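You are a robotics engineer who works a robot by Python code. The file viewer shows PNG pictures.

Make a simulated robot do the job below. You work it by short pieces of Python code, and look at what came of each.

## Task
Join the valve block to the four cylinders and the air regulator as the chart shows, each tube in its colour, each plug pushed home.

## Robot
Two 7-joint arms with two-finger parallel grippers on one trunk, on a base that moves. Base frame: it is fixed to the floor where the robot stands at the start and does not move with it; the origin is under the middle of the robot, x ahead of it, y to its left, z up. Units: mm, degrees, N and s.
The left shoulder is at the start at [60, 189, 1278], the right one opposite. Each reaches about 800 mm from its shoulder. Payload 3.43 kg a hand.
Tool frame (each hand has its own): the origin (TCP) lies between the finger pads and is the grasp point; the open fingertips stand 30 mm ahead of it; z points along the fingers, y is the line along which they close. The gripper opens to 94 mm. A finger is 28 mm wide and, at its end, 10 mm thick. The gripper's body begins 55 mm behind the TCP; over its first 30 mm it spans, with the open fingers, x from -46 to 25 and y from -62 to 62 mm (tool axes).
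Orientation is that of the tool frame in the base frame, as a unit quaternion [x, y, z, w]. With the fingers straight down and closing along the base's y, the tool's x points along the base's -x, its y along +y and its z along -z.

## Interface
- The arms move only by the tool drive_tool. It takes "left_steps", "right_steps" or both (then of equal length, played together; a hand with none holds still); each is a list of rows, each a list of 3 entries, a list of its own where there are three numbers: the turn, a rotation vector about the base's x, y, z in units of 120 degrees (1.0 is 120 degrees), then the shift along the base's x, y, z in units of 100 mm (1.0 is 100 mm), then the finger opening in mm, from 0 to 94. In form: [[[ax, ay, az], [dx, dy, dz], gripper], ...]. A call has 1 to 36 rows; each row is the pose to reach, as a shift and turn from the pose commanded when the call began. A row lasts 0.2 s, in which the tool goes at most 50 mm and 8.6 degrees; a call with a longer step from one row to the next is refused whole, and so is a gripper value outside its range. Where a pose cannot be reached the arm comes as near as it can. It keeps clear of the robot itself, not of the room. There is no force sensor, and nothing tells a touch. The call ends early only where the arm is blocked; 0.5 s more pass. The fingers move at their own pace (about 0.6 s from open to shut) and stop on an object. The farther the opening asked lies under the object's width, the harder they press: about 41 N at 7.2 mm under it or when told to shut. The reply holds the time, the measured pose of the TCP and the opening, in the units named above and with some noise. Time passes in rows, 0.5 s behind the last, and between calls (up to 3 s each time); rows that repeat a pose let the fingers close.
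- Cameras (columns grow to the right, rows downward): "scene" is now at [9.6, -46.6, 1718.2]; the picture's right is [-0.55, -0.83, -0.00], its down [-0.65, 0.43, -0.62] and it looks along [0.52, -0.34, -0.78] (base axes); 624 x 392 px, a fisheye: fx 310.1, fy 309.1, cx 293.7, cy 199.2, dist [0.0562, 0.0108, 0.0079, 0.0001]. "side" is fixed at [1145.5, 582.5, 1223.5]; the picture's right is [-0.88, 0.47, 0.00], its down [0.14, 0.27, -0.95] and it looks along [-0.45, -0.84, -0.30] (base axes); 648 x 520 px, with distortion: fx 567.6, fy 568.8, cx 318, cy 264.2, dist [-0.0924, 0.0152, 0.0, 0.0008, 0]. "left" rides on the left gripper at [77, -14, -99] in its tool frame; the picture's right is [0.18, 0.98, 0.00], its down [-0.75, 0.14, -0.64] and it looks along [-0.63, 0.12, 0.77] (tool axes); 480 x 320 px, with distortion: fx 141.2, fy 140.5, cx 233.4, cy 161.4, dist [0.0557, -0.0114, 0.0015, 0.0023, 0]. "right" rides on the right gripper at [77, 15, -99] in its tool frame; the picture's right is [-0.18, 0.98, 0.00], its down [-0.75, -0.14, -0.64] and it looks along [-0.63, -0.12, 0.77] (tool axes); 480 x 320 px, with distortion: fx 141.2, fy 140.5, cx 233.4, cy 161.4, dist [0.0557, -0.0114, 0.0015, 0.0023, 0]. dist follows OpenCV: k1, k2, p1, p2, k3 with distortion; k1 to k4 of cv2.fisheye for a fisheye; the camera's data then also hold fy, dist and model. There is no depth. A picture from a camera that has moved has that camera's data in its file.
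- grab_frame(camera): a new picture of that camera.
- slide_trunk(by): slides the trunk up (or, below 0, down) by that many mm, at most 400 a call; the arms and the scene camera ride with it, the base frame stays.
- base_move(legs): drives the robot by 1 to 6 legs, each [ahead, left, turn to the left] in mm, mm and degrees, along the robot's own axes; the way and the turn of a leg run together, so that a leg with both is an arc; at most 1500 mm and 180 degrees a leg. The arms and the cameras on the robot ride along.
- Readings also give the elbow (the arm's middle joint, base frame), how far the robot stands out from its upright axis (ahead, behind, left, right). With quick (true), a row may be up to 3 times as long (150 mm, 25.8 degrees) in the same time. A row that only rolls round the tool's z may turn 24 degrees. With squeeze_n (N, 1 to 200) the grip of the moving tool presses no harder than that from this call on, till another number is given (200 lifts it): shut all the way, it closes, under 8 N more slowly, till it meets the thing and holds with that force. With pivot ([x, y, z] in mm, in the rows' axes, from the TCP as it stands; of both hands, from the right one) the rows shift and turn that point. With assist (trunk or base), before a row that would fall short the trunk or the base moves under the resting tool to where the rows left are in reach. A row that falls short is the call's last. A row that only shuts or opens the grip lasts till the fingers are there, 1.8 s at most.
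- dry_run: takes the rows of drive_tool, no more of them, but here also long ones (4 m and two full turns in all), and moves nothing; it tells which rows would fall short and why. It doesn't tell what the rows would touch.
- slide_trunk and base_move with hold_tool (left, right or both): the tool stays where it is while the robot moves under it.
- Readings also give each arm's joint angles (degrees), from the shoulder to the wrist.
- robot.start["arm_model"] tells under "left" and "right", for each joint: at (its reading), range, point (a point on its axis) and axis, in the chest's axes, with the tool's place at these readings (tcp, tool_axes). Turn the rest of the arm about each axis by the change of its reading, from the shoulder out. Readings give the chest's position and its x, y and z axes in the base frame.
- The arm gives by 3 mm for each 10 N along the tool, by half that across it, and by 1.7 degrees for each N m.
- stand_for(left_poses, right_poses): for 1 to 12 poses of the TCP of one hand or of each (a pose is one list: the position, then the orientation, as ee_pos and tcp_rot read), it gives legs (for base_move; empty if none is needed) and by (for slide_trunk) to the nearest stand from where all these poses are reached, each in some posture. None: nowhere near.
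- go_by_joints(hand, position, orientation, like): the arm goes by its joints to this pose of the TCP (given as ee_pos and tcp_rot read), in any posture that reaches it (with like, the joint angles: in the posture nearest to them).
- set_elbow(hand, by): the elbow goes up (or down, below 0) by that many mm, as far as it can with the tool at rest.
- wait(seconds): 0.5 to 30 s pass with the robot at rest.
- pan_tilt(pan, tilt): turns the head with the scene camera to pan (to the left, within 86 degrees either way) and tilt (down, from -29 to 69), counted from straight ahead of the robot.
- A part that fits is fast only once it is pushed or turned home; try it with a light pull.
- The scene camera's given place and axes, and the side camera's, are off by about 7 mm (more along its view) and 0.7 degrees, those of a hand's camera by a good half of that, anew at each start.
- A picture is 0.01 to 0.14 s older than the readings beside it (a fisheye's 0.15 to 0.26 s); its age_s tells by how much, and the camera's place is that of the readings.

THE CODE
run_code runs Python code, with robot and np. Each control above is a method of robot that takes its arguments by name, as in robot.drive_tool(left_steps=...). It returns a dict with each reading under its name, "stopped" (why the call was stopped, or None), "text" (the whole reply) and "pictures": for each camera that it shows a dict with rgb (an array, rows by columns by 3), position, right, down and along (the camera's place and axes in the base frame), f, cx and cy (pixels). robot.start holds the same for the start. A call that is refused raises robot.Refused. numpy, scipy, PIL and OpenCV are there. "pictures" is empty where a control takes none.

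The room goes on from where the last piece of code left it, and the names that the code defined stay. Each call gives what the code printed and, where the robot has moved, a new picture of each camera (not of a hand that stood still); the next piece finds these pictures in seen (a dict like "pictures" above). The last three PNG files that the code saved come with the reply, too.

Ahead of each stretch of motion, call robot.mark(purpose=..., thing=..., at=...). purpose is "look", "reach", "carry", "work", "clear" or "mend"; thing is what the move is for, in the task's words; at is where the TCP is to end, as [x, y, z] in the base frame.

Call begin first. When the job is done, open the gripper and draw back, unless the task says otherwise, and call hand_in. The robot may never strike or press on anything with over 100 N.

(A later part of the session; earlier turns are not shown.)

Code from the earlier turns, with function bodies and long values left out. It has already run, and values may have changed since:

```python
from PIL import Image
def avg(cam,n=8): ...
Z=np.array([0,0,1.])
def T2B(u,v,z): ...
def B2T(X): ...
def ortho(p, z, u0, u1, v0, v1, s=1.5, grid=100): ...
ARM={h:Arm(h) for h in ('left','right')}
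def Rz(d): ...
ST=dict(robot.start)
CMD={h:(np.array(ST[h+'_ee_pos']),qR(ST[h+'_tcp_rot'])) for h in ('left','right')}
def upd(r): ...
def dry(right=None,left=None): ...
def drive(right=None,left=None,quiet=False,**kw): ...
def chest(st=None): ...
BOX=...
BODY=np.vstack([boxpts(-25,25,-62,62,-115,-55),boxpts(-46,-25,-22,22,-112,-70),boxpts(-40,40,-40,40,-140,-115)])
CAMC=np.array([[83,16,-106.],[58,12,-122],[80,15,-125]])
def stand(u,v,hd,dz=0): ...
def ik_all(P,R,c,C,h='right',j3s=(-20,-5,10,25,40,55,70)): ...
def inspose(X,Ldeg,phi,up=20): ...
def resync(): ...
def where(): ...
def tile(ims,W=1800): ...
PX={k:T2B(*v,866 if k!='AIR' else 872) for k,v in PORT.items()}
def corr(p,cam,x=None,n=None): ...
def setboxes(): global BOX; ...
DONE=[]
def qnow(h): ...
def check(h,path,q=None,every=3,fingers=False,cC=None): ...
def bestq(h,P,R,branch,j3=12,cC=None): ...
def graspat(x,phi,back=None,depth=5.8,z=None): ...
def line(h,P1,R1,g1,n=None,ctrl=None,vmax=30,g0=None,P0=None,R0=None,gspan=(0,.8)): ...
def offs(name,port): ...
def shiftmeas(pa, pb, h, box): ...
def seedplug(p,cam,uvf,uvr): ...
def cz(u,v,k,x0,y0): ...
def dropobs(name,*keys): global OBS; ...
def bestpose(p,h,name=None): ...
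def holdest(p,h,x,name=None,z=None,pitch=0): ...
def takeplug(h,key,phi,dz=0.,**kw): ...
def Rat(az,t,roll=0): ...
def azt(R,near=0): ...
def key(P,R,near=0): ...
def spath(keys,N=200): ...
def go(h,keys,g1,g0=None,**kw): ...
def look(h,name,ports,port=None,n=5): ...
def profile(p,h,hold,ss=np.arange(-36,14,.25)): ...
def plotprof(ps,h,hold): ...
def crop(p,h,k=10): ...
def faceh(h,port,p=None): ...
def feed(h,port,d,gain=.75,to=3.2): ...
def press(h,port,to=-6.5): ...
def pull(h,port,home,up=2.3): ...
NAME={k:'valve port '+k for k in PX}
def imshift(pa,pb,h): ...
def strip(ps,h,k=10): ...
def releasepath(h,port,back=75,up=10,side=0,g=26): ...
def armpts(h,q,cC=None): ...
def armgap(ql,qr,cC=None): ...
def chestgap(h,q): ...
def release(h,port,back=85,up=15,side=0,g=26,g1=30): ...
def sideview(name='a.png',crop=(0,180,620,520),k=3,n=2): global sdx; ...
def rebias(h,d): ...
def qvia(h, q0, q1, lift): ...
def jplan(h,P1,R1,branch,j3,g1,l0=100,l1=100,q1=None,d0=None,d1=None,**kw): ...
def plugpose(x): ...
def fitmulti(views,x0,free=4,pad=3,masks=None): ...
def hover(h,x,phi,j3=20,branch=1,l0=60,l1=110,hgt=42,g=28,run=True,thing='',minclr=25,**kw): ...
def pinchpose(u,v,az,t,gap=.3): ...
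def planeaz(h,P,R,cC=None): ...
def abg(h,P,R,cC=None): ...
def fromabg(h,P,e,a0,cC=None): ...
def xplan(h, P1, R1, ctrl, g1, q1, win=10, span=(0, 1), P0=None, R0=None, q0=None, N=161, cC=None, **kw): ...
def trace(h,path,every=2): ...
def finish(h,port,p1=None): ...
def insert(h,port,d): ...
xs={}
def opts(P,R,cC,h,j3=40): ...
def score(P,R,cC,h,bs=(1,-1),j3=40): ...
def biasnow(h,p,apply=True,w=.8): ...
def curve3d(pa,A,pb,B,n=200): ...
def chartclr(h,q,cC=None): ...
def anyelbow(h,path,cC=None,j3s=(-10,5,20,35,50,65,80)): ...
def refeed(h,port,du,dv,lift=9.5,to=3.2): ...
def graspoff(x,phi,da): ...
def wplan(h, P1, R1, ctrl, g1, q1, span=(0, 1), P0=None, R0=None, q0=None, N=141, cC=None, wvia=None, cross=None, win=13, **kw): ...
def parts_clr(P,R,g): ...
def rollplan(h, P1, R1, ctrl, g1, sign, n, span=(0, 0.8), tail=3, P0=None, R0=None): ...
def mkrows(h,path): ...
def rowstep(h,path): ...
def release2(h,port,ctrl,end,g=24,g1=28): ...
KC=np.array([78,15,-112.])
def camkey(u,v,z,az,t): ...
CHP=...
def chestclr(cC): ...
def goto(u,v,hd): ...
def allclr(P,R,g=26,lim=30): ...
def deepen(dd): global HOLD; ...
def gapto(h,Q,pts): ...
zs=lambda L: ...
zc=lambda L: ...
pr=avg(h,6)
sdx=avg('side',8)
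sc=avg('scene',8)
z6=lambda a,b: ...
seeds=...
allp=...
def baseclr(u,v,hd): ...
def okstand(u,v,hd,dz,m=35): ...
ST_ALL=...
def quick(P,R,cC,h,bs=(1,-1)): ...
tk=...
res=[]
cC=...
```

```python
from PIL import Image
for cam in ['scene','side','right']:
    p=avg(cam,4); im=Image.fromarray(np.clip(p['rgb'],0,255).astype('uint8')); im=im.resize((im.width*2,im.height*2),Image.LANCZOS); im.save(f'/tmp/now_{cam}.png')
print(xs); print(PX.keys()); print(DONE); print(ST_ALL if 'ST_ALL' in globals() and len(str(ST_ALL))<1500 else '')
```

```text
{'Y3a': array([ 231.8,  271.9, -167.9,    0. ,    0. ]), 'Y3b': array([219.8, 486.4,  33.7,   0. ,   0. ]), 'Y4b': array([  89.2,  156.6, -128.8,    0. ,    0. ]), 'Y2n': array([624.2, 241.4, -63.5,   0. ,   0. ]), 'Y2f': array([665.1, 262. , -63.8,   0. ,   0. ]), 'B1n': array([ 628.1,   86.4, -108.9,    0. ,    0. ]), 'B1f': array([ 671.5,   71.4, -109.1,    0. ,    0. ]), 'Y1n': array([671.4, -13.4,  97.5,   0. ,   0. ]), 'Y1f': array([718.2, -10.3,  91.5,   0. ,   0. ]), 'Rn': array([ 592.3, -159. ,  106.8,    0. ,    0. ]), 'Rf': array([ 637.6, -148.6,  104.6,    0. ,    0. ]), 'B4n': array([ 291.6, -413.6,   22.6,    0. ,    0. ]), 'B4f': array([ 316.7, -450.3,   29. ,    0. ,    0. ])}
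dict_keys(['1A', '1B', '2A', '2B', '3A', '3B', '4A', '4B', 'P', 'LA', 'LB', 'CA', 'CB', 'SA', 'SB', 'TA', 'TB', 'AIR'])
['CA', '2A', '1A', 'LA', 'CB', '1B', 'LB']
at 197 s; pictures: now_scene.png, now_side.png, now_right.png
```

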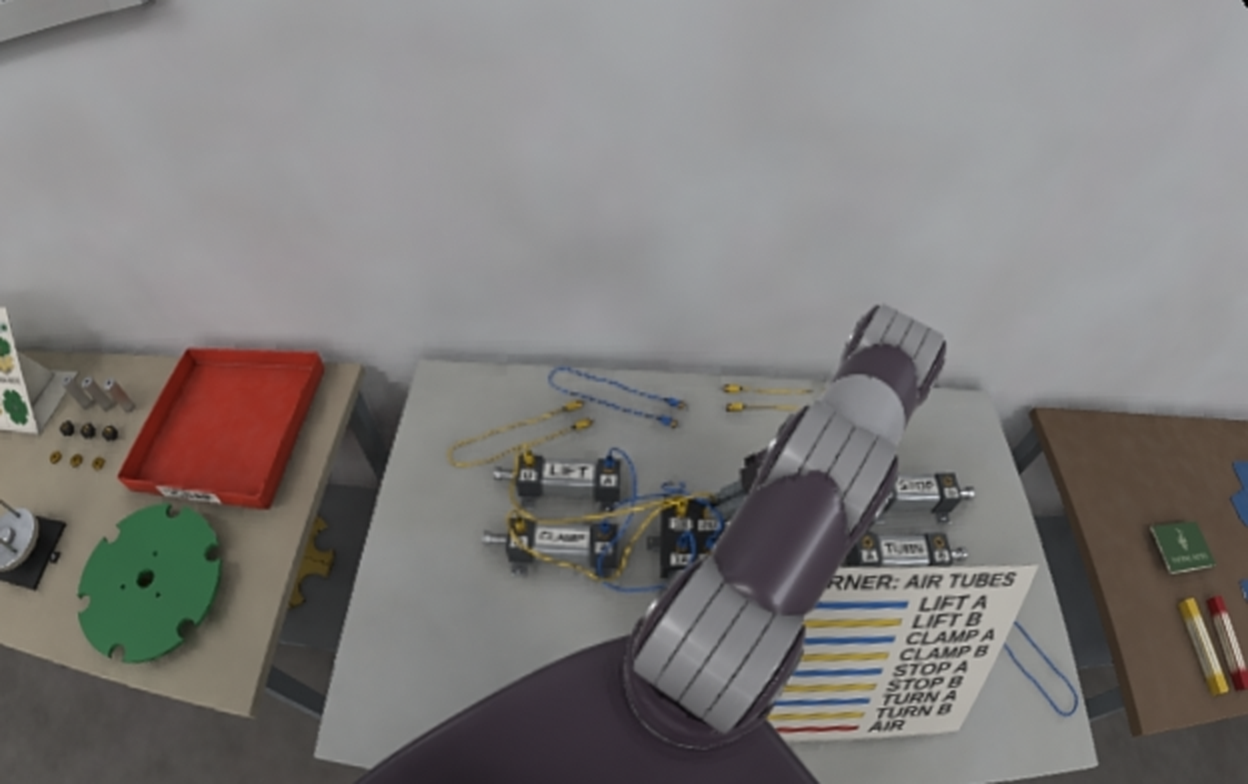

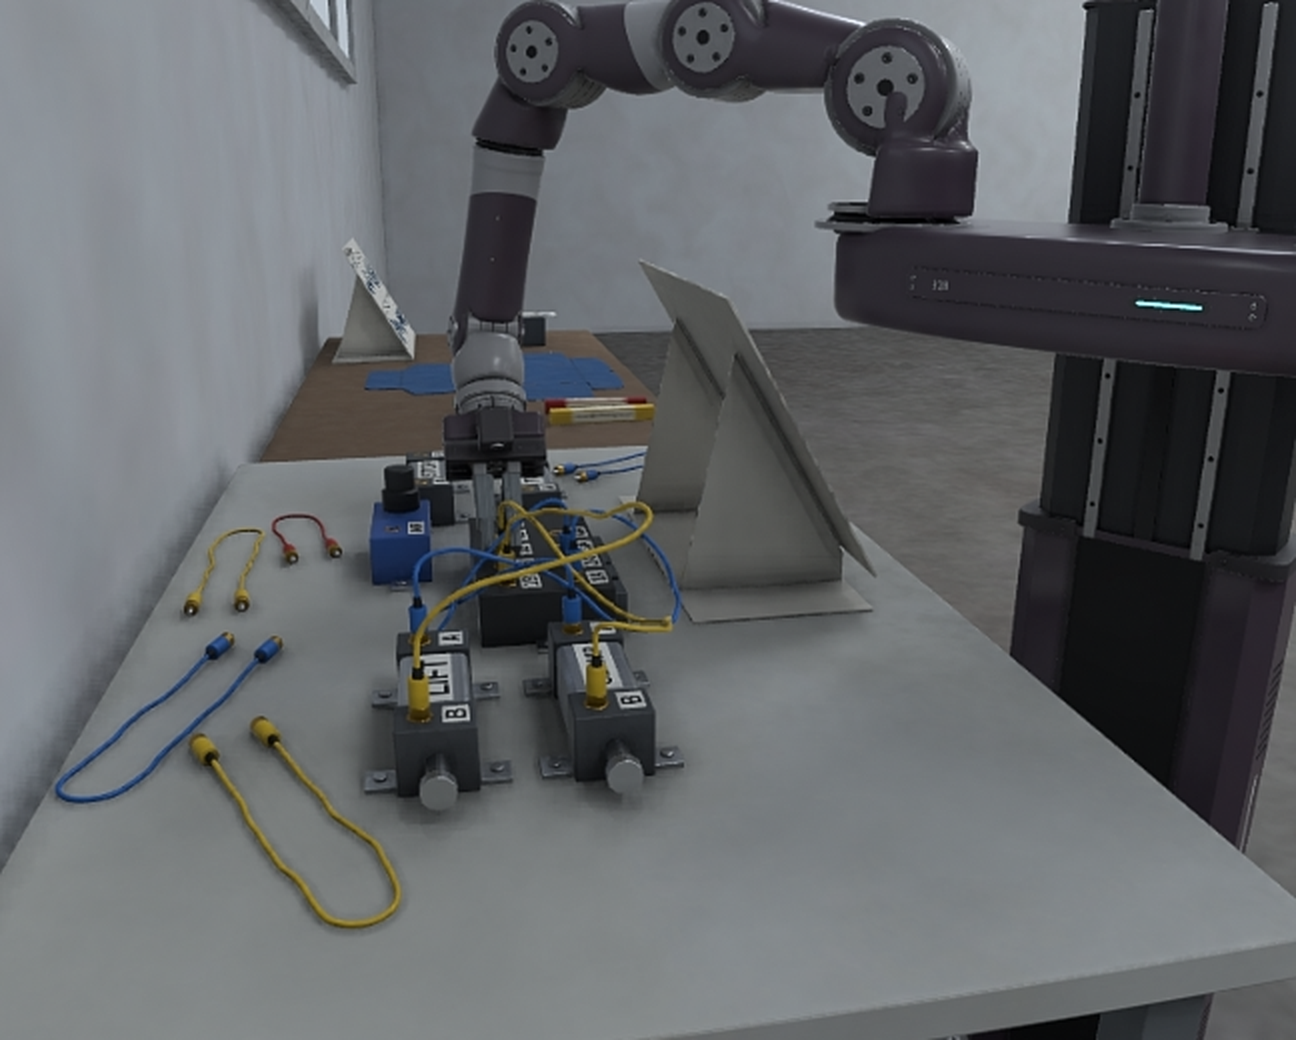

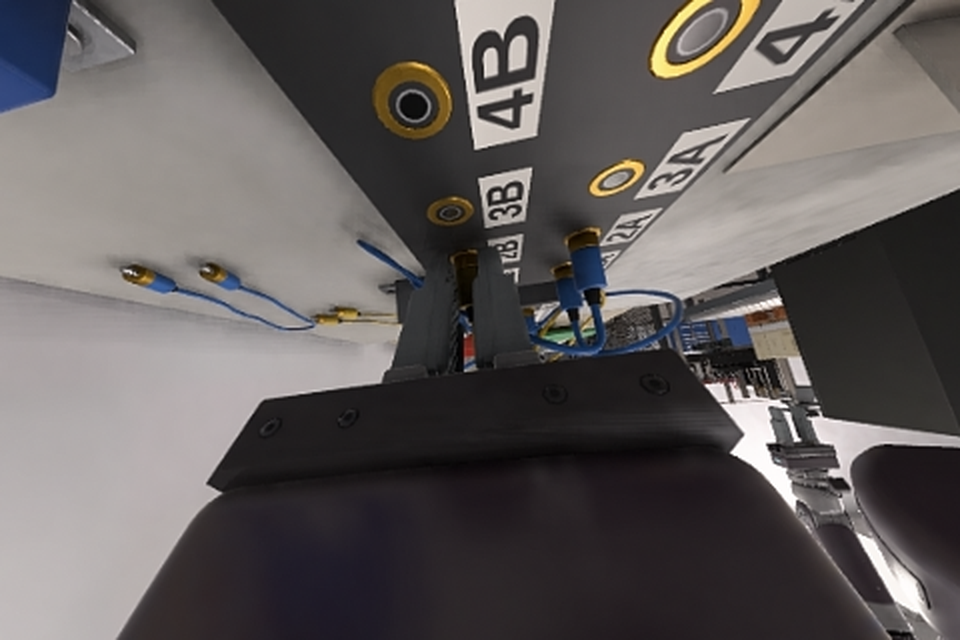

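```python
print(BOX); print(BODY.shape,BODY.min(0),BODY.max(0),CAMC,KC)
```

```text
{'valve': (np.float64(327.87322642236904), np.float64(449.87322642236904), np.float64(-115.63161332703092), np.float64(114.36838667296908), np.float64(819.5331465845042), np.float64(869.6474878517113)), 'air': (np.float64(487.22235390377057), np.float64(547.2223539037706), np.float64(-185.2423223148392), np.float64(-62.24232231483923), np.float64(819.5331465845042), np.float64(872.2597123331026)), 'knob': (np.float64(500.22235390377057), np.float64(540.2223539037706), np.float64(-175.2423223148392), np.float64(-135.2423223148392), np.float64(872.2597123331026), np.float64(924.2597123331026)), 'Lcyl': (np.float64(466.7978723419384), np.float64(518.7978723419384), np.float64(184.6742841372917), np.float64(352.6742841372917), np.float64(819.5331465845042), np.float64(869.6474878517113)), 'Lfeet': (np.float64(443.7978723419384), np.float64(541.7978723419384), np.float64(190.6742841372917), np.float64(346.6742841372917), np.float64(819.5331465845042), np.float64(825.5331465845042)), 'Lrod': (np.float64(480.7978723419384), np.float64(504.7978723419384), np.float64(352.6742841372917), np.float64(393.6742841372917), np.float64(829.5331465845042), np.float64(854.5331465845042)), 'Ccyl': (np.float64(346.5471364243726), np.float64(398.5471364243726), np.float64(186.06877301212086), np.float64(354.06877301212086), np.float64(819.5331465845042), np.float64(869.6474878517113)), 'Cfeet': (np.float64(323.5471364243726), np.float64(421.5471364243726), np.float64(192.06877301212086), np.float64(348.06877301212086), np.float64(819.5331465845042), np.float64(825.5331465845042)), 'Crod': (np.float64(360.5471364243726), np.float64(384.5471364243726), np.float64(354.06877301212086), np.float64(395.06877301212086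), np.float64(829.5331465845042), np.float64(854.5331465845042)), 'Scyl': (np.float64(462.3552706932283), np.float64(514.3552706932282), np.float64(-416.7041680512783), np.float64(-248.70416805127832), np.float64(819.5331465845042), np.float64(869.6474878517113)), 'Sfeet': (np.float64(439.3552706932283), np.float64(537.3552706932282), np.float64(-410.7041680512783), np.float64(-254.70416805127832), np.float64(819.5331465845042), np.float64(825.5331465845042)), 'Srod': (np.float64(476.3552706932283), np.float64(500.3552706932283), np.float64(-457.7041680512783), np.float64(-416.7041680512783), np.float64(829.5331465845042), np.float64(854.5331465845042)), 'Tcyl': (np.float64(343.0029291062102), np.float64(395.0029291062102), np.float64(-365.30422082458637), np.float64(-197.30422082458637), np.float64(819.5331465845042), np.float64(869.6474878517113)), 'Tfeet': (np.float64(320.0029291062102), np.float64(418.0029291062102), np.float64(-359.30422082458637), np.float64(-203.30422082458637), np.float64(819.5331465845042), np.float64(825.5331465845042)), 'Trod': (np.float64(357.0029291062102), np.float64(381.0029291062102), np.float64(-406.30422082458637), np.float64(-365.30422082458637), np.float64(829.5331465845042), np.float64(854.5331465845042)), 'plugCA': (np.float64(374.028495100735), np.float64(388.028495100735), np.float64(198.0333747996909), np.float64(212.0333747996909), np.float64(869.6474878517113), np.float64(905.6474878517113)), 'plug2A': (np.float64(357.3130001305488), np.float64(371.3130001305488), np.float64(36.719374190899345), np.float64(50.719374190899345), np.float64(869.8803441026005), np.float64(905.8803441026005)), 'plug1A': (np.float64(357.66478605492597), np.float64(371.66478605492597), np.float64(80.83182075982518), np.float64(94.83182075982518), np.float64(869.8803441026005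), np.float64(905.8803441026005)), 'plugLA': (np.float64(494.2792310183007), np.float64(508.2792310183007), np.float64(196.63888592486177), np.float64(210.63888592486177), np.float64(869.6474878517113), np.float64(905.6474878517113)), 'plugCB': (np.float64(375.0657777480101), np.float64(389.0657777480101), np.float64(328.1041712245507), np.float64(342.1041712245507), np.float64(869.6474878517113), np.float64(905.6474878517113)), 'plug1B': (np.float64(417.48881048732073), np.float64(431.48881048732073), np.float64(80.35473886181641), np.float64(94.35473886181641), np.float64(869.8803441026005), np.float64(905.8803441026005)), 'plugLB': (np.float64(495.3165136655759), np.float64(509.3165136655759), np.float64(326.7096823497216), np.float64(340.7096823497216), np.float64(869.6474878517113), np.float64(905.6474878517113)), 'plug2B': (np.float64(417.13702456294357), np.float64(431.13702456294357), np.float64(36.24229229289053), np.float64(50.24229229289053), np.float64(869.8803441026005), np.float64(905.8803441026005))}
(380, 3) [ -46.  -62. -140.] [ 40.  62. -55.] [[  83.   16. -106.]
 [  58.   12. -122.]
 [  80.   15. -125.]] [  78.   15. -112.]
at 197 s; pictures: none, as the robot has not moved
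```

```python
import itertools, time
t0=time.time()
STS=[s for s in itertools.product((-120,-80,-50,-20),range(-450,451,50),range(-75,76,15),(-200,-150,-100,-50,0)) if okstand(*s,38)]
print(len(STS),time.time()-t0)
def pick(x,phi,da=0): return graspat(graspoff(x,phi,da),phi)
TK={'Y2n':pick(xs['Y2n'],44),'Y2f':pick(xs['Y2f'],44),'B1n':pick(xs['B1n'],42,7)}
TAB={}
for h in ('left','right'):
    for k,(P,R) in TK.items():
        TAB[h,k]=np.array([quick(P,R,stand(*s),h)[0] for s in STS]); i=np.argsort(-TAB[h,k])[:5]
        print(h,k,(TAB[h,k]>12).sum(),[(STS[j],int(TAB[h,k][j])) for j in i])
print(time.time()-t0)
good=[i for i in range(len(STS)) if TAB['left','B1n'][i]>12]
for i in good:
    cC=stand(*STS[i]); row=[]
    for port in ('3A','3B'):
        row.append(' '.join('%4d'%max(-9,quick(*inspose(PX[port],L,43),cC,'left')[0]) for L in (-120,-105,-90,-75,-60,-45,-30,-15,0,15,30)))
    print(STS[i],int(TAB['left','B1n'][i]),int(TAB['left','Y2n'][i]),'|',row[0],'|',row[1])
```

```text
917 1.8239033222198486
left Y2n 247 [((-80, 250, -60, -200), 142), ((-80, 300, -45, -200), 138), ((-50, 250, -30, -200), 137), ((-80, 250, -45, -200), 134), ((-80, 200, -60, -200), 128)]
left Y2f 136 [((-50, 250, -45, -200), 119), ((-20, 250, -30, -150), 113), ((-50, 250, -45, -150), 108), ((-80, 250, -60, -200), 97), ((-50, 200, -45, -150), 97)]
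left B1n 13 [((-50, 250, -45, -200), 38), ((-50, 200, -45, -150), 32), ((-80, 200, -60, -200), 31), ((-80, 250, -60, -200), 31), ((-50, 250, -45, -150), 28)]
right Y2n 25 [((-120, 300, 75, -200), 109), ((-120, 300, 75, -150), 98), ((-120, 300, 75, -100), 82), ((-120, 300, 60, -150), 81), ((-80, 300, 60, -50), 80)]
right Y2f 10 [((-120, 300, 75, -200), 64), ((-120, 300, 75, -150), 54), ((-120, 300, 75, -100), 39), ((-80, 300, 60, -50), 39), ((-120, 300, 60, -150), 36)]
right B1n 0 [((-120, -300, -75, 0), -999), ((-120, -300, -60, 0), -999), ((-120, -300, -45, -50), -999), ((-120, -300, -45, 0), -999), ((-120, -300, -30, -150), -999)]
2.8054001331329346
(-80, 200, -60, -200) 31 128 |   85   51   20   -9   -9   -9   -9   -9   18   48   82 |   98   63   33    6   -9   -9   -9   -9    9   37   67
(-80, 200, -60, -150) 21 116 |   93   54   22   -9   -9   -9   -9   -9   20   52   90 |  105   66   34    5   -9   -9   -9   -9    9   38   70
(-80, 200, -45, -200) 13 125 |   76   44   16   -9   -9   -9   -9   -9   26   55   88 |   86   56   29    5   -9   -9   -9   -9   19   45   73
(-80, 250, -60, -200) 31 142 |   71   40   12   -9   -9   -9   -9    2   29   59   94 |   83   53   27    0   -9   -9   -9   -9   23   47   77
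(-80, 250, -60, -150) 21 122 |   76   42   12   -9   -9   -9   -9    1   30   62  101 |   87   54   26   -9   -9   -9   -9   -9   22   48   81
(-50, 150, -45, -100) 18 109 |   98   56   21   -9   -9   -9   -9   -9   24   59  102 |  110   68   34    3   -9   -9   -9   -9   11   41   77
(-50, 200, -45, -150) 32 109 |   73   39    9   -9   -9   -9   -9    4   33   66  105 |   86   52   23    0   -9   -9   -9   -9   22   50   84
(-50, 200, -45, -100) 18 94 |   77   41   10   -9   -9   -9   -9    4   34   69  113 |   89   53   23   -9   -9   -9   -9   -9   22   52   87
(-50, 250, -45, -200) 38 124 |   59   31    6   -9   -9   -9   -9   15   41   70  106 |   60   29    3   -9   -9   -9   -9   -9   16   45   80
(-50, 250, -45, -150) 28 100 |   61   31    5   -9   -9   -9   -9   15   42   73  113 |   56   24   -9   -9   -9   -9   -9   -9   12   41   75
(-50, 250, -45, -100) 13 84 |   63   31    3   -9   -9   -9   -9   15   42   76  115 |   46   15   -9   -9   -9   -9   -9   -9    3   31   66
(-20, 200, -30, -100) 14 85 |   65   32    5   -9   -9   -9   -9   13   41   75  118 |   53   22   -9   -9   -9   -9   -9   -9    7   35   69
(-20, 250, -30, -150) 21 96 |   37    9   -9   -9   -9   -9   -9    4   30   63  100 |   17   -9   -9   -9   -9   -9   -9   -9   -9   16   53
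at 197 s; pictures: none, as the robot has not moved
```

```python
TK={'Y2n':pick(xs['Y2n'],42),'B1n':pick(xs['B1n'],42,7),'3B':inspose(PX['3B'],-100,42,0),'3A':inspose(PX['3A'],-100,42,0)}
res=[]
for s in itertools.product((-70,-60,-50,-40,-30),range(150,251,20),(-55,-50,-45,-40,-35),(-175,-150,-125,-100)):
    if not okstand(*s,40): continue
    cC=stand(*s); m=[quick(P,R,cC,'left')[0] for P,R in TK.values()]; res.append((min(m),s,np.round(m).tolist(),np.round(baseclr(*s[:3])).tolist(),round(chestclr(cC))))
res.sort(key=lambda r:-r[0])
for r in res[:12]: print(r)
s=res[0][1]; cC=stand(*s)
for k,(P,R) in TK.items():
    for j3 in (10,40): print(k,j3,opts(P,R,cC,'left',j3))
print(qnow('left').round(0),key(*CMD['left']))
```

```text
(np.float64(34.47011201551527), (-60, 190, -50, -175), [119.0, 37.0, 47.0, 34.0], [66.0, 30.0], 40)
(np.float64(32.78829118963483), (-70, 210, -55, -175), [122.0, 33.0, 47.0, 35.0], [45.0, 29.0], 56)
(np.float64(32.541086763040084), (-70, 190, -55, -175), [127.0, 33.0, 51.0, 39.0], [56.0, 29.0], 44)
(np.float64(31.320175478170654), (-50, 190, -45, -150), [104.0, 33.0, 43.0, 31.0], [74.0, 32.0], 48)
(np.float64(30.889566245145488), (-60, 190, -50, -150), [111.0, 31.0, 48.0, 36.0], [66.0, 30.0], 50)
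(np.float64(30.558331472049645), (-60, 210, -50, -150), [106.0, 31.0, 43.0, 31.0], [53.0, 30.0], 63)
(np.float64(30.269182113522447), (-70, 230, -55, -175), [118.0, 32.0, 42.0, 30.0], [33.0, 29.0], 71)
(np.float64(30.11291734714939), (-60, 210, -50, -175), [115.0, 36.0, 42.0, 30.0], [53.0, 30.0], 54)
(np.float64(29.85694401055889), (-40, 190, -45, -125), [86.0, 36.0, 42.0, 30.0], [67.0, 22.0], 51)
(np.float64(29.15776769907768), (-30, 170, -40, -100), [80.0, 29.0, 44.0, 32.0], [90.0, 24.0], 46)
(np.float64(29.136290753002868), (-60, 190, -45, -175), [123.0, 29.0, 45.0, 33.0], [81.0, 42.0], 44)
(np.float64(28.251643029039883), (-60, 210, -45, -175), [120.0, 28.0, 41.0, 29.0], [67.0, 42.0], 55)
Y2n 10 [69, 59, 8, 88, 76, 49, 33] clr 2 plugLB cg 207 | [69, 59, 8, 88, -104, -49, -147] clr 2 plugLB cg 207
Y2n 40 [69, 44, 40, 65, 71, 51, 41] clr 2 plugLB cg 195 | [69, 44, 40, 65, -109, -51, -139] clr 2 plugLB cg 195
B1n 10 [50, 74, 8, 47, -130, -72, -128] clr 34 wall cg 176
B1n 40 [50, 69, 40, 7, -133, -81, -117] clr 34 wall cg 144
3B 10 [-8, 60, 8, 69, 152, -78, -28] clr 17 chart cg 205
3B 40 [-8, 48, 40, 42, 153, -84, -31] clr 17 chart cg 188
3A 10 [-14, 56, 8, 80, 156, -74, -21] clr 30 valve cg 208
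3A 40 [-14, 42, 40, 55, 156, -80, -24] clr 24 chart cg 195
[ 68.  17.  22. 110.  -0.  31. -13.] [-226.8  747.1 1119.3  -87.8    0.1   -0.2]
at 197 s; pictures: none, as the robot has not moved
```

```python
for phi,da in ((42,0),(42,-8),(47,0),(47,-8),(47,-5)):
    print(phi,da,allclr(*pick(xs['Y2n'],phi,da),g=24,lim=40))
for L in (-30,-20,-10): print(L,allclr(*inspose(PX['3A'],L,42,-2),g=24,lim=25))
for L in (-100,-105,-110): print(L,allclr(*inspose(PX['3B'],L,46,-2),g=24,lim=25))
TK={'B1n':(pick(xs['B1n'],42,7),(-1,)),'3A':(inspose(PX['3A'],-20,42,0),(-1,)),'Y2n':(pick(xs['Y2n'],46,-7),(1,)),'3B':(inspose(PX['3B'],-104,46,0),(-1,))}
res=[]
for s in itertools.product((-70,-60,-50,-40,-30),range(170,291,20),(-55,-50,-45,-40,-35),(-175,-150,-125,-100)):
    if not okstand(*s,40) or baseclr(*s[:3])[0]<25: continue
    cC=stand(*s); m=[quick(*PR,cC,'left',bs)[0] for PR,bs in TK.values()]; res.append((round(min(m[0],m[1],m[3])),s,np.round(m).tolist(),np.round(baseclr(*s[:3])).tolist(),round(chestclr(cC))))
res.sort(key=lambda r:-r[0])
for r in res[:14]: print(r)
s=res[0][1]
for dz in (s[3],s[3]+60,s[3]+120):
  cC=stand(*s[:3],dz); print(dz)
  for k,(PR,bs) in TK.items():
    for j3 in (10,40): print('  ',k,j3,opts(*PR,cC,'left',j3))
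```

```text
42 0 {'table': np.float64(0.5), 'Lcyl': np.float64(9.0), 'Lfeet': np.float64(37.5), 'plugLB': np.float64(2.5)}
42 -8 {'table': np.float64(0.5), 'Lcyl': np.float64(14.9), 'Lfeet': np.float64(39.4), 'plugLB': np.float64(13.9)}
47 0 {'table': np.float64(0.5), 'Lcyl': np.float64(11.6), 'Lfeet': np.float64(38.3), 'plugLB': np.float64(8.0)}
47 -8 {'table': np.float64(0.5), 'Lcyl': np.float64(17.5), 'plugLB': np.float64(16.3)}
47 -5 {'table': np.float64(0.5), 'Lcyl': np.float64(15.0), 'Lfeet': np.float64(39.4), 'plugLB': np.float64(12.4)}
-30 {'valve': np.float64(-20.3), 'air': np.float64(14.0), 'plug2A': np.float64(15.2)}
-20 {'valve': np.float64(-20.3), 'air': np.float64(14.0), 'plug2A': np.float64(14.5), 'plug2B': np.float64(19.8)}
-10 {'valve': np.float64(-20.3), 'air': np.float64(19.1), 'plug2A': np.float64(14.5), 'plug2B': np.float64(13.2)}
-100 {'valve': np.float64(-21.7)}
-105 {'valve': np.float64(-21.7)}
-110 {'valve': np.float64(-21.7)}
(8, (-30, 230, -35, -175), [34.0, 8.0, 43.0, 8.0], [54.0, 37.0], 46)
(7, (-30, 250, -40, -175), [43.0, 10.0, 46.0, 7.0], [29.0, 24.0], 60)
(6, (-50, 250, -45, -125), [22.0, 6.0, 44.0, 7.0], [31.0, 32.0], 93)
(5, (-60, 250, -45, -175), [24.0, 5.0, 39.0, 11.0], [39.0, 42.0], 81)
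(5, (-50, 250, -45, -175), [34.0, 5.0, 41.0, 16.0], [31.0, 32.0], 75)
(5, (-50, 250, -45, -150), [28.0, 5.0, 42.0, 12.0], [31.0, 32.0], 83)
(5, (-40, 230, -40, -100), [16.0, 5.0, 44.0, 6.0], [50.0, 34.0], 84)
(5, (-30, 230, -40, -175), [46.0, 5.0, 41.0, 25.0], [44.0, 24.0], 48)
(5, (-30, 230, -40, -150), [40.0, 5.0, 43.0, 21.0], [44.0, 24.0], 58)
(5, (-30, 230, -40, -125), [33.0, 5.0, 44.0, 16.0], [44.0, 24.0], 67)
(5, (-30, 230, -40, -100), [25.0, 5.0, 45.0, 10.0], [44.0, 24.0], 77)
(4, (-60, 230, -40, -175), [16.0, 4.0, 36.0, 12.0], [63.0, 54.0], 68)
(4, (-40, 230, -40, -175), [36.0, 4.0, 40.0, 21.0], [50.0, 34.0], 56)
(4, (-40, 230, -40, -150), [30.0, 4.0, 42.0, 17.0], [50.0, 34.0], 64)
-175
   B1n 10 [26, 75, 8, 46, -126, -67, -122] clr 34 wall cg 187
   B1n 40 [26, 70, 36, 12, -129, -74, -113] clr 34 wall cg 163
   3A 10 [-11, 73, 8, 40, -163, -98, 23] clr 12 air cg 172
   3A 40 [-11, 70, 32, 8, -162, -108, 26] clr 12 air cg 147
   Y2n 10 [42, 57, 8, 89, 75, 45, 37] clr 14 plugLB cg 215 | [42, 57, 8, 89, -105, -45, -143] clr 14 plugLB cg 215
   Y2n 40 [42, 42, 40, 66, 70, 46, 45] clr 14 plugLB cg 203 | [42, 42, 40, 66, -110, -46, -135] clr 14 plugLB cg 203
   3B 10 [-29, 82, 8, 22, 151, -105, -38] clr -31 chart cg 117
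   3B 40 [-29, 82, 12, 15, 151, -107, -40] clr -32 chart cg 111
-115
   B1n 10 [26, 86, 8, 34, -127, -67, -122] clr 34 wall cg 165
   B1n 40 [26, 85, 24, 12, -129, -72, -116] clr 34 wall cg 149
   3A 10 [-11, 83, 8, 31, -163, -97, 22] clr 12 air cg 149
   3A 40 [-11, 81, 20, 15, -162, -102, 24] clr 12 air cg 138
   Y2n 10 [42, 66, 8, 84, 79, 44, 32] clr 14 plugLB cg 196 | [42, 66, 8, 84, -101, -44, -148] clr 14 plugLB cg 196
   Y2n 40 [42, 52, 40, 60, 73, 45, 40] clr 14 plugLB cg 183 | [42, 52, 40, 60, -107, -45, -140] clr 14 plugLB cg 183
   3B 10 --
   3B 40 --
-55
   B1n 10 --
   B1n 40 --
   3A 10 --
   3A 40 --
   Y2n 10 [42, 77, 8, 76, 81, 43, 29] clr 14 plugLB cg 174 | [42, 77, 8, 76, -99, -43, -151] clr 14 plugLB cg 174
   Y2n 40 [42, 63, 40, 50, 75, 45, 38] clr 14 plugLB cg 160 | [42, 63, 40, 50, -105, -45, -142] clr 14 plugLB cg 160
   3B 10 --
   3B 40 --
at 197 s; pictures: none, as the robot has not moved
```

```python
TK={'B1n':(pick(xs['B1n'],42,7),(-1,)),'3A':(inspose(PX['3A'],-5,42,0),(-1,)),'Y2n':(pick(xs['Y2n'],46,-7),(1,)),'3B':(inspose(PX['3B'],-98,46,0),(-1,))}
def wc(P,R,cC,h,b):
    v=[chartclr(h,q,cC) for q in ik_all(P,R,*cC,h,j3s=(-10,5,20,35,50,65)) if q[5]*b>0]; return round(min(v)) if v else -99
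for s in [(-50,200,-45,-150),(-40,200,-42,-130),(-40,200,-43,-110),(-35,190,-40,-110),(-30,170,-40,-100),(-50,200,-45,-100),(-50,160,-45,-100),(-40,130,-40,-60),(-20,120,-30,-40),(-20,150,-30,-60)]:
    cC=stand(*s); print(s,'ok',okstand(*s,38),np.round(baseclr(*s[:3])).tolist(),round(chestclr(cC)),{k:(round(quick(*PR,cC,'left',bs)[0]),wc(*PR,cC,'left',bs[0])) for k,(PR,bs) in TK.items()})
print(CHP.min(0),CHP.max(0)); print({k:v for k,v in ST.items() if 'out' in k or 'stand' in k})
```

```text
(-50, 200, -45, -150) ok True [67.0, 32.0] 52 {'B1n': (33, 26), '3A': (23, 49), 'Y2n': (30, 85), '3B': (43, -11)}
(-40, 200, -42, -130) ok True [68.0, 30.0] 54 {'B1n': (32, 26), '3A': (26, 73), 'Y2n': (35, 85), '3B': (34, -15)}
(-40, 200, -43, -110) ok True [65.0, 27.0] 62 {'B1n': (27, 26), '3A': (27, 79), 'Y2n': (36, 86), '3B': (33, -11)}
(-35, 190, -40, -110) ok True [78.0, 29.0] 54 {'B1n': (27, 26), '3A': (26, 79), 'Y2n': (36, 85), '3B': (33, -10)}
(-30, 170, -40, -100) ok True [90.0, 24.0] 46 {'B1n': (29, 26), '3A': (24, 70), 'Y2n': (32, 85), '3B': (43, 22)}
(-50, 200, -45, -100) ok True [67.0, 32.0] 73 {'B1n': (18, 26), '3A': (24, 76), 'Y2n': (34, 86), '3B': (32, -12)}
(-50, 160, -45, -100) ok True [95.0, 32.0] 51 {'B1n': (19, 26), '3A': (16, 67), 'Y2n': (23, 86), '3B': (52, 10)}
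(-40, 130, -40, -60) ok True [127.0, 34.0] 50 {'B1n': (5, 26), '3A': (14, 77), 'Y2n': (20, 85), '3B': (57, 25)}
(-20, 120, -30, -40) ok True [152.0, 39.0] 49 {'B1n': (-999, -99), '3A': (18, 94), 'Y2n': (25, 85), '3B': (42, 29)}
(-20, 150, -30, -60) ok True [126.0, 39.0] 50 {'B1n': (4, 26), '3A': (23, 80), 'Y2n': (33, 85), '3B': (26, 19)}
[ -60. -270. -180.] [ 145.  270. -108.]
{'stands out': [296.0, 257.0, 558.0, 630.0], "left joints allow a turn about the tool's z of": [160.0, -180.0], "right joints allow a turn about the tool's z of": [340.0, 0.0]}
at 197 s; pictures: none, as the robot has not moved
```

```python
res=[]
for s in itertools.product((-40,-20,0,20),range(40,181,20),(-45,-35,-25,-15),(-100,-60,-20,20,60)):
    if not okstand(*s,40): continue
    cC=stand(*s); m=[quick(*TK[k][0],cC,'left',TK[k][1])[0] for k in ('Y2n','3B')]
    if min(m)<15: continue
    w=wc(*TK['3B'][0],cC,'left',-1); res.append((round(min(m[0],m[1],w)),s,np.round(m).tolist(),w,np.round(baseclr(*s[:3])).tolist(),round(chestclr(cC))))
res.sort(key=lambda r:-r[0])
for r in res[:12]: print(r)
h='right'; port='2B'
P0,Rc,_=releasepath(h,port); zt=Rc[:,2]; f_=lambda k:P0-zt*k[0]+k[1]*Z
ctrl=[(70,0),(75,40)]; end=(70,290)
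path=[(P0,Rc,24)]+line(h,f_(end),Rc,28,g0=24,P0=P0,R0=Rc,ctrl=[f_(k) for k in ctrl],vmax=35)
Q=check(h,path); print(dry(right=path)['text'])
```

```text
(30, (-20, 140, -35, -60), [30.0, 48.0], 37, [122.0, 27.0], 43)
(27, (-40, 160, -45, -20), [27.0, 41.0], 37, [88.0, 22.0], 76)
(25, (-40, 180, -45, -20), [32.0, 25.0], 35, [74.0, 22.0], 87)
(24, (-40, 140, -35, -20), [24.0, 24.0], 28, [133.0, 47.0], 78)
(24, (-20, 120, -35, -20), [24.0, 49.0], 52, [138.0, 27.0], 53)
(23, (-20, 140, -35, -20), [30.0, 34.0], 23, [122.0, 27.0], 62)
(22, (-40, 160, -45, 20), [25.0, 22.0], 43, [88.0, 22.0], 95)
(22, (-40, 180, -45, -60), [32.0, 40.0], 22, [74.0, 22.0], 71)
(22, (0, 100, -25, 20), [22.0, 25.0], 49, [172.0, 31.0], 60)
(21, (-40, 140, -45, -60), [21.0, 57.0], 40, [102.0, 22.0], 50)
(21, (-40, 140, -45, -20), [21.0, 56.0], 28, [102.0, 22.0], 67)
(21, (-40, 160, -45, -100), [25.0, 50.0], 21, [88.0, 22.0], 45)
0 [424.  20. 905.] [  72   75    5   90   46   47 -167] e 0.000 clr 41 valve
3 [424. -12. 963.] [  76   67    2   93   40   52 -163] e 0.000 clr 92 knob
6 [ 424.  -25. 1056.] [  77   58   -7  108   37   55 -160] e 0.089 clr 122 chart
9 [ 424.  -26. 1150.] [  77   46   -7  117   37   55 -158] e 0.314 clr 109 chart
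12 [ 424.  -25. 1238.] [  76   37   -7  124   36   55 -157] e 0.576 clr 104 chart
13 [ 424.  -25. 1249.] [  76   35   -7  125   36   55 -156] e 0.601 clr 105 chart
rows 14 min clr 41 valve at 0 max e 0.601 max dq [2. 5. 8. 8. 3. 2. 2.] steps 31.4 0.0
right hand would fall short: row 6, 7, 8, 9, 10, 11, 12, 13, 14 (row 6: joint 6 at its end (1 is at the shoulder); short by 15.0 mm and 0.0 degrees; another posture of the arm reaches the last pose; with assist the robot looks for a place from which the rows are in reach)
at 197 s; pictures: scene, side
```

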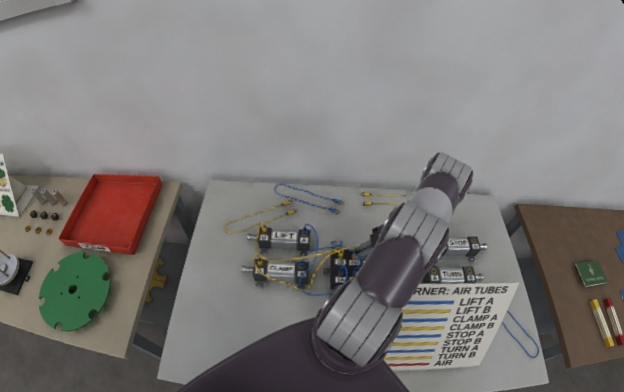

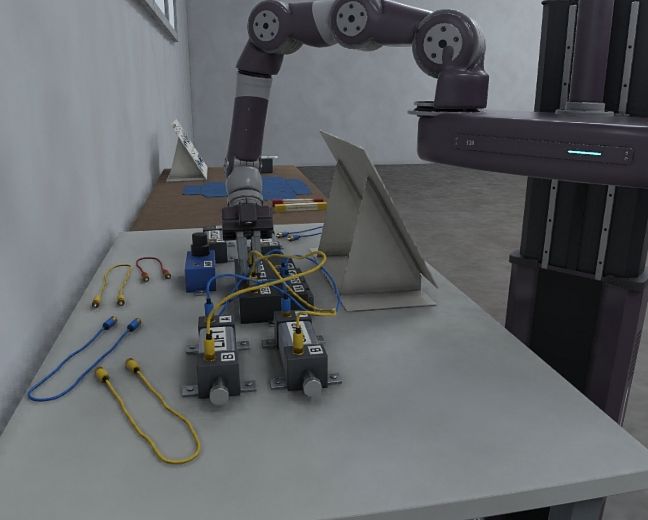

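```python
h='right'; port='2B'
P0,Rc,_=releasepath(h,port); zt=Rc[:,2]
P1=T2B(490,-40,1240); R1=Rat(-25,35); q1=bestq(h,P1,R1,1,10); print(opts(P1,R1,chest(),h,10))
k1=B2T(P0-zt*90); k2=B2T(P0-zt*150+20*Z)
pth=wplan(h,P1,R1,[tuple(k1),tuple(k2),(440,-90,1100)],28,q1,span=(.2,1),P0=P0,R0=Rc,g0=24,wmax=7.5)
path=[(P0,Rc,24)]+pth
Q=check(h,path,every=2,fingers=True); print(dry(right=path)['text'],rowstep(h,path),min(chestgap(h,q) for q in Q))
```

```text
[58, 8, 8, 121, -19, 8, -157] clr 152 chart cg 284 | [58, 8, 8, 121, 161, -8, 23] clr 152 chart cg 284
0 [424.  20. 905.] [  72   75    5   90   46   47 -167] e 0.000 clr 4 valve
2 [424. -10. 943.] [  76   68    4   94   46   47 -168] e 0.000 clr 27 plug2B
4 [426. -42. 994.] [  76   58    2  101   39   42 -167] e 0.000 clr 85 plug2B
6 [ 429.  -57. 1026.] [  74   51    1  105   29   37 -165] e 0.000 clr 117 knob
8 [ 434.  -65. 1057.] [  70   44    0  110   19   30 -164] e 0.000 clr 131 knob
10 [ 442.  -69. 1089.] [  67   38    0  115    9   24 -162] e 0.000 clr 149 chart
12 [ 452.  -68. 1127.] [  64   31   -1  120   -2   18 -160] e 0.000 clr 152 chart
14 [ 467.  -60. 1174.] [  61   23   -2  124  -12   12 -158] e 0.000 clr 152 chart
16 [ 486.  -44. 1228.] [  58   16   -3  127  -20    8 -155] e 0.000 clr 152 chart
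17 [ 490.  -40. 1240.] [  58   14   -3  127  -21    7 -155] e 0.000 clr 152 chart
rows 18 min clr 4 valve at 0 max e 0.000 max dq [3. 6. 1. 4. 5. 3. 1.] steps 37.0 7.2
every row is in reach 7.251601999892945 175.46257780941207
at 197 s; pictures: scene, side
```

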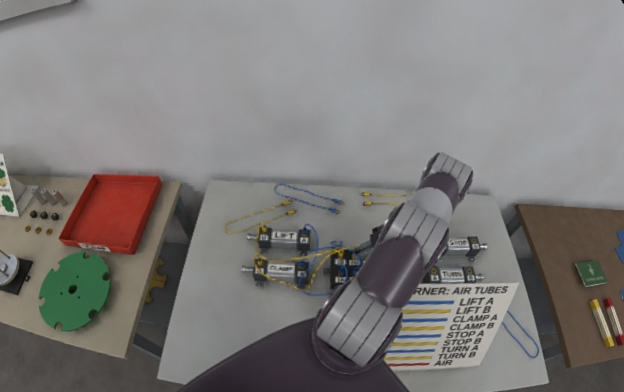

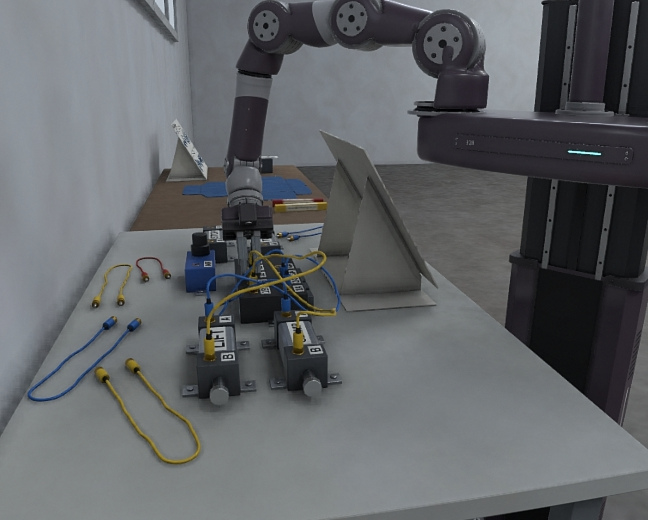

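```python
robot.mark(purpose='clear',thing='let go of the plug in '+NAME['2B'],at=P1.tolist())
drive(right=path); DONE.append('2B'); setboxes()
sc=avg('scene',6); sideview('a.png',(0,180,620,520),2.5,4)
Image.fromarray(ortho(corr(sc,'scene'),826,60,752,-600,600,1.25)).save('b.png')
```

```text
right T [ 490.   -39.3 1238.4] err(uvz) [-0.01, 0.74, -1.6] ang 0.23 w 27.6 q [57.3, 12.1, 0.8, 125.5, -22.5, 7.5, -153.5] chest z 1282.7
at 202 s; pictures: scene, right, side, a.png, b.png
```

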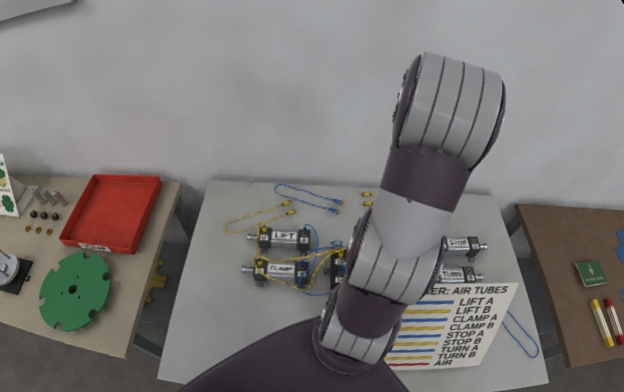

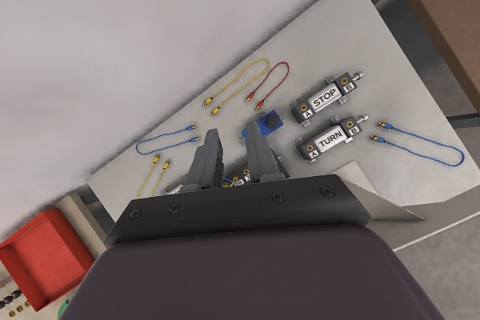

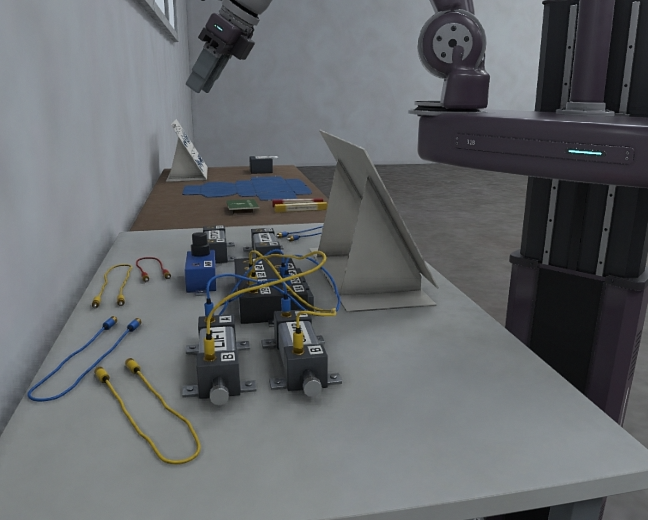

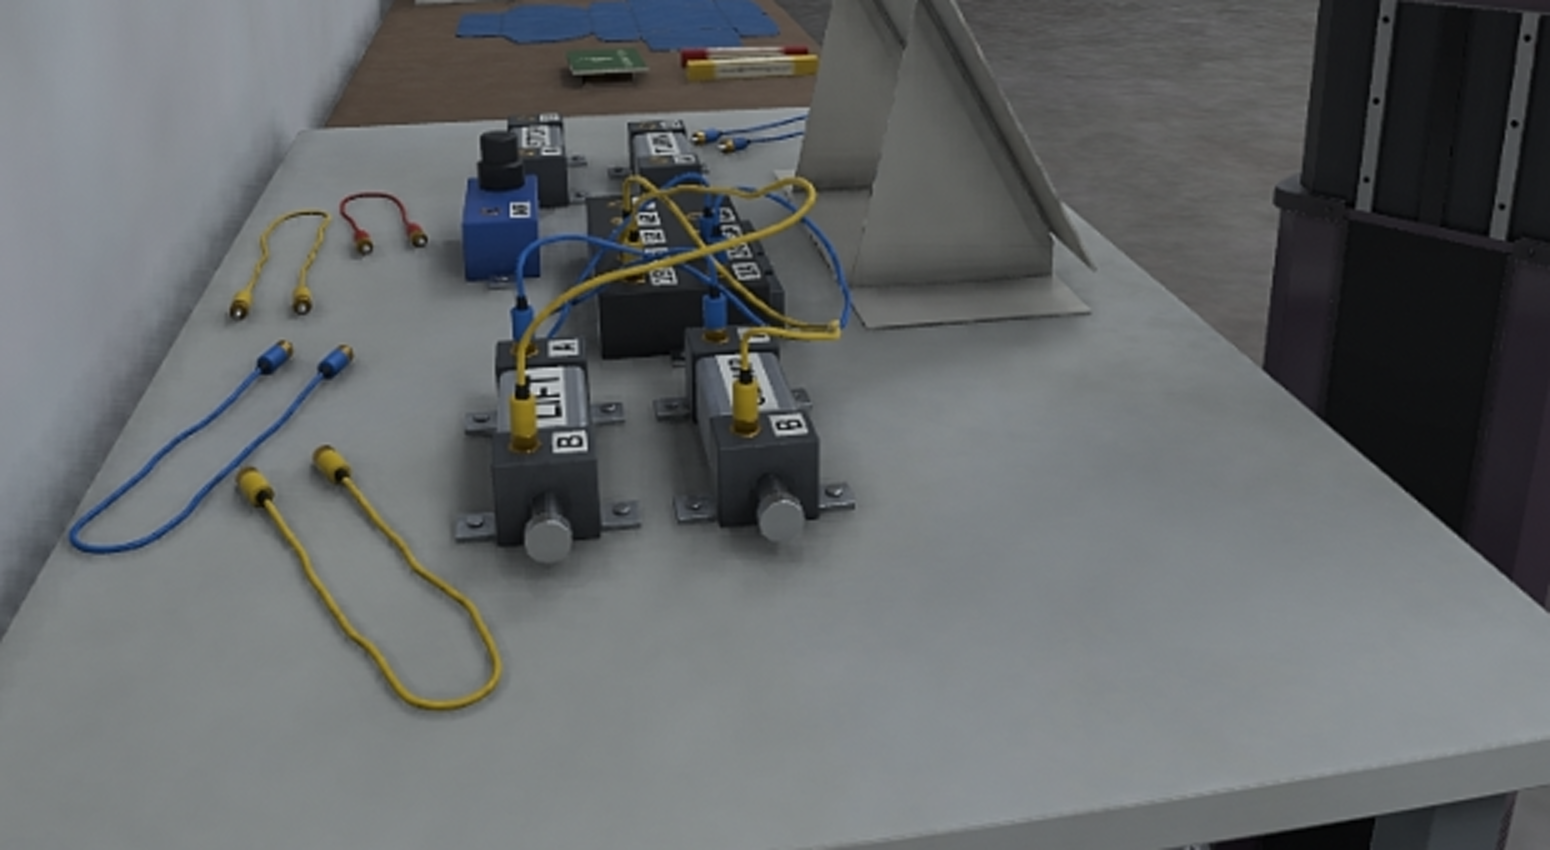

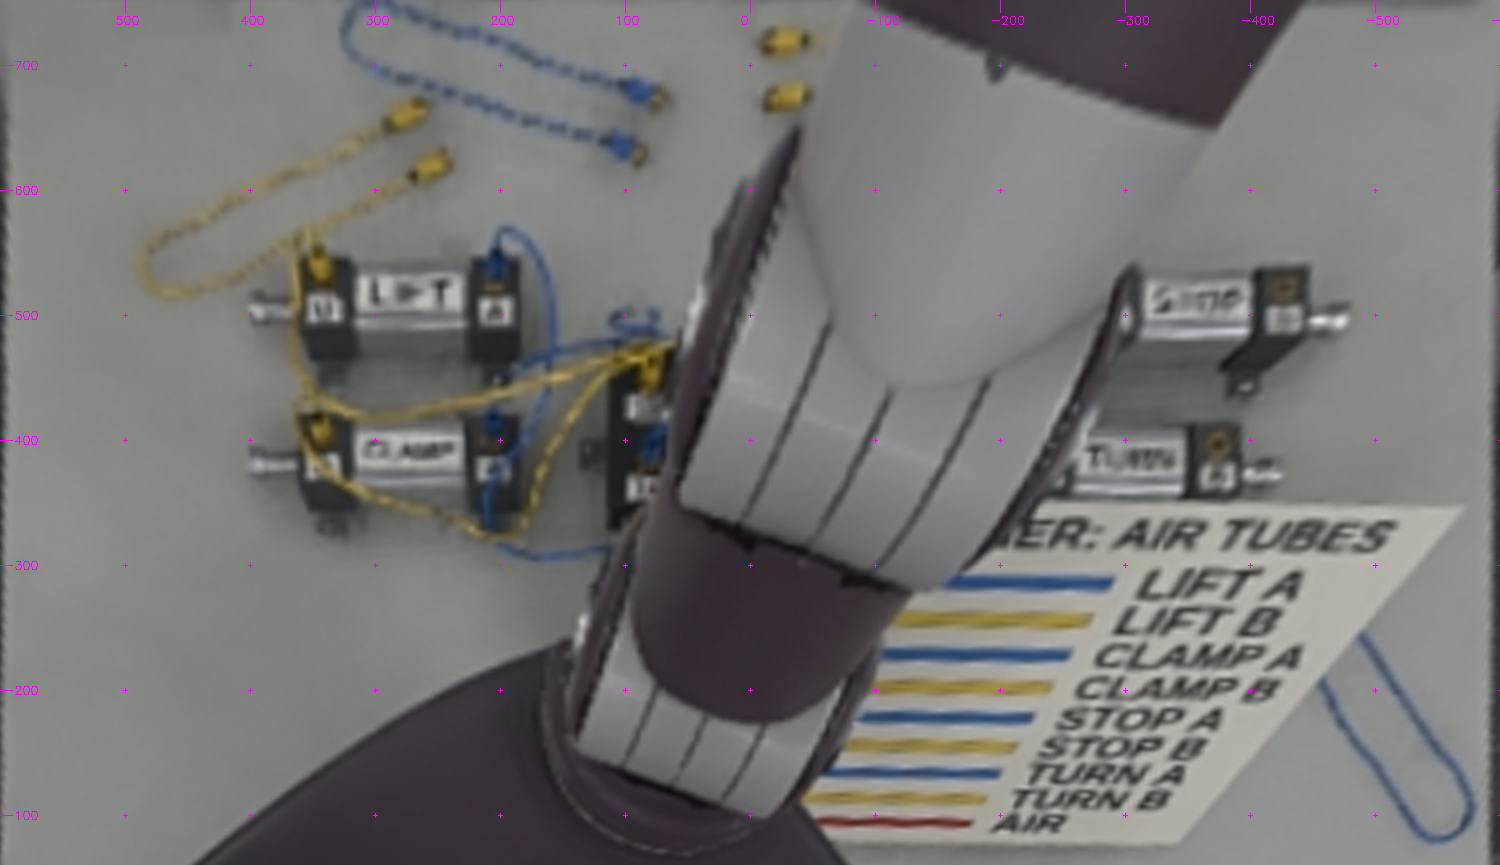

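```python
def simlegs(wps,dz=0,n=24):
    # waypoints (u,v,hd) -> legs, and the clearances along the arcs
    u,v,hd,_=where(); legs=[]; rec=[]
    for (u1,v1,h1) in wps:
        th=np.radians(h1-hd); d=Rz(-hd)[:2,:2]@np.array([u1-u,v1-v])
        def M(t): 
            if abs(t)<1e-5: return np.eye(2)
            a,b=np.sin(t)/t,(1-np.cos(t))/t; return np.array([[a,-b],[b,a]])
        w=np.linalg.solve(M(th),d); legs.append([float(w[0]),float(w[1]),float(h1-hd)])
        for s in np.linspace(0,1,n):
            p=np.array([u,v])+Rz(hd)[:2,:2]@M(th*s)@w*s; hh=hd+np.degrees(th*s); rec.append((*p,hh,*baseclr(*p,hh),chestclr(stand(*p,hh,dz))))
        u,v,hd=u1,v1,h1
    rec=np.array(rec); print('legs',np.round(legs,1).tolist(),'min leg/col/chest',rec[:,3:].min(0).round(0)); return legs,rec
def golegs(legs):
    r=robot.base_move(legs=legs); upd(r); resync(); print(where(),r['stopped'],key(*CMD['right']).round(0),key(*CMD['left']).round(0)); return r
print(where(),baseclr(*where()[:3]))
for w in ([(-40,200,-42)],[(-95,185,25),(-40,200,-42)],[(-90,170,15),(-40,200,-42)],[(-80,175,20),(-40,200,-42)]):
    legs,rec=simlegs(w)
```

```text
(np.float64(-66.3), np.float64(228.5), 37.4, 1282.7) (np.float64(38.32634126927405), np.float64(67.013900375949))
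legs [[29.7, -29.7, -79.4]] min leg/col/chest [-17.  30.  46.]
legs [[-47.2, -22.4, -12.4], [55.3, 24.3, -67.0]] min leg/col/chest [27. 30. 46.]
legs [[-47.4, -42.3, -22.4], [43.4, 42.6, -57.0]] min leg/col/chest [17. 30. 46.]
legs [[-37.9, -40.5, -17.4], [36.2, 33.8, -62.0]] min leg/col/chest [19. 30. 46.]
at 202 s; pictures: none, as the robot has not moved
```

```python
legs,rec=simlegs([(-108,180,25),(-40,200,-42)])
Pg,Rg=pick(xs['B1n'],42,7)
if rec[:,3].min()>25:
    robot.mark(purpose='reach',thing='the blue tube for 3A',at=Pg.tolist())
    r=golegs(legs); print(baseclr(*where()[:3]),chestclr(chest()),qnow('left').round(0))
```

```text
legs [[-60.9, -19.9, -12.4], [68.1, 31.6, -67.0]] min leg/col/chest [33. 30. 46.]
(np.float64(-43.8), np.float64(198.3), -42.3, 1282.1) None [-207. -396. 1238. -105.   35.   -0.] [ 437.  448. 1119. -167.    0.   -0.]
(np.float64(71.1745999089901), np.float64(32.637266587106765)) 111.3672064490902 [ 68.  17.  22. 110.  -0.  31. -13.]
at 206 s; pictures: scene, right, left, side
```

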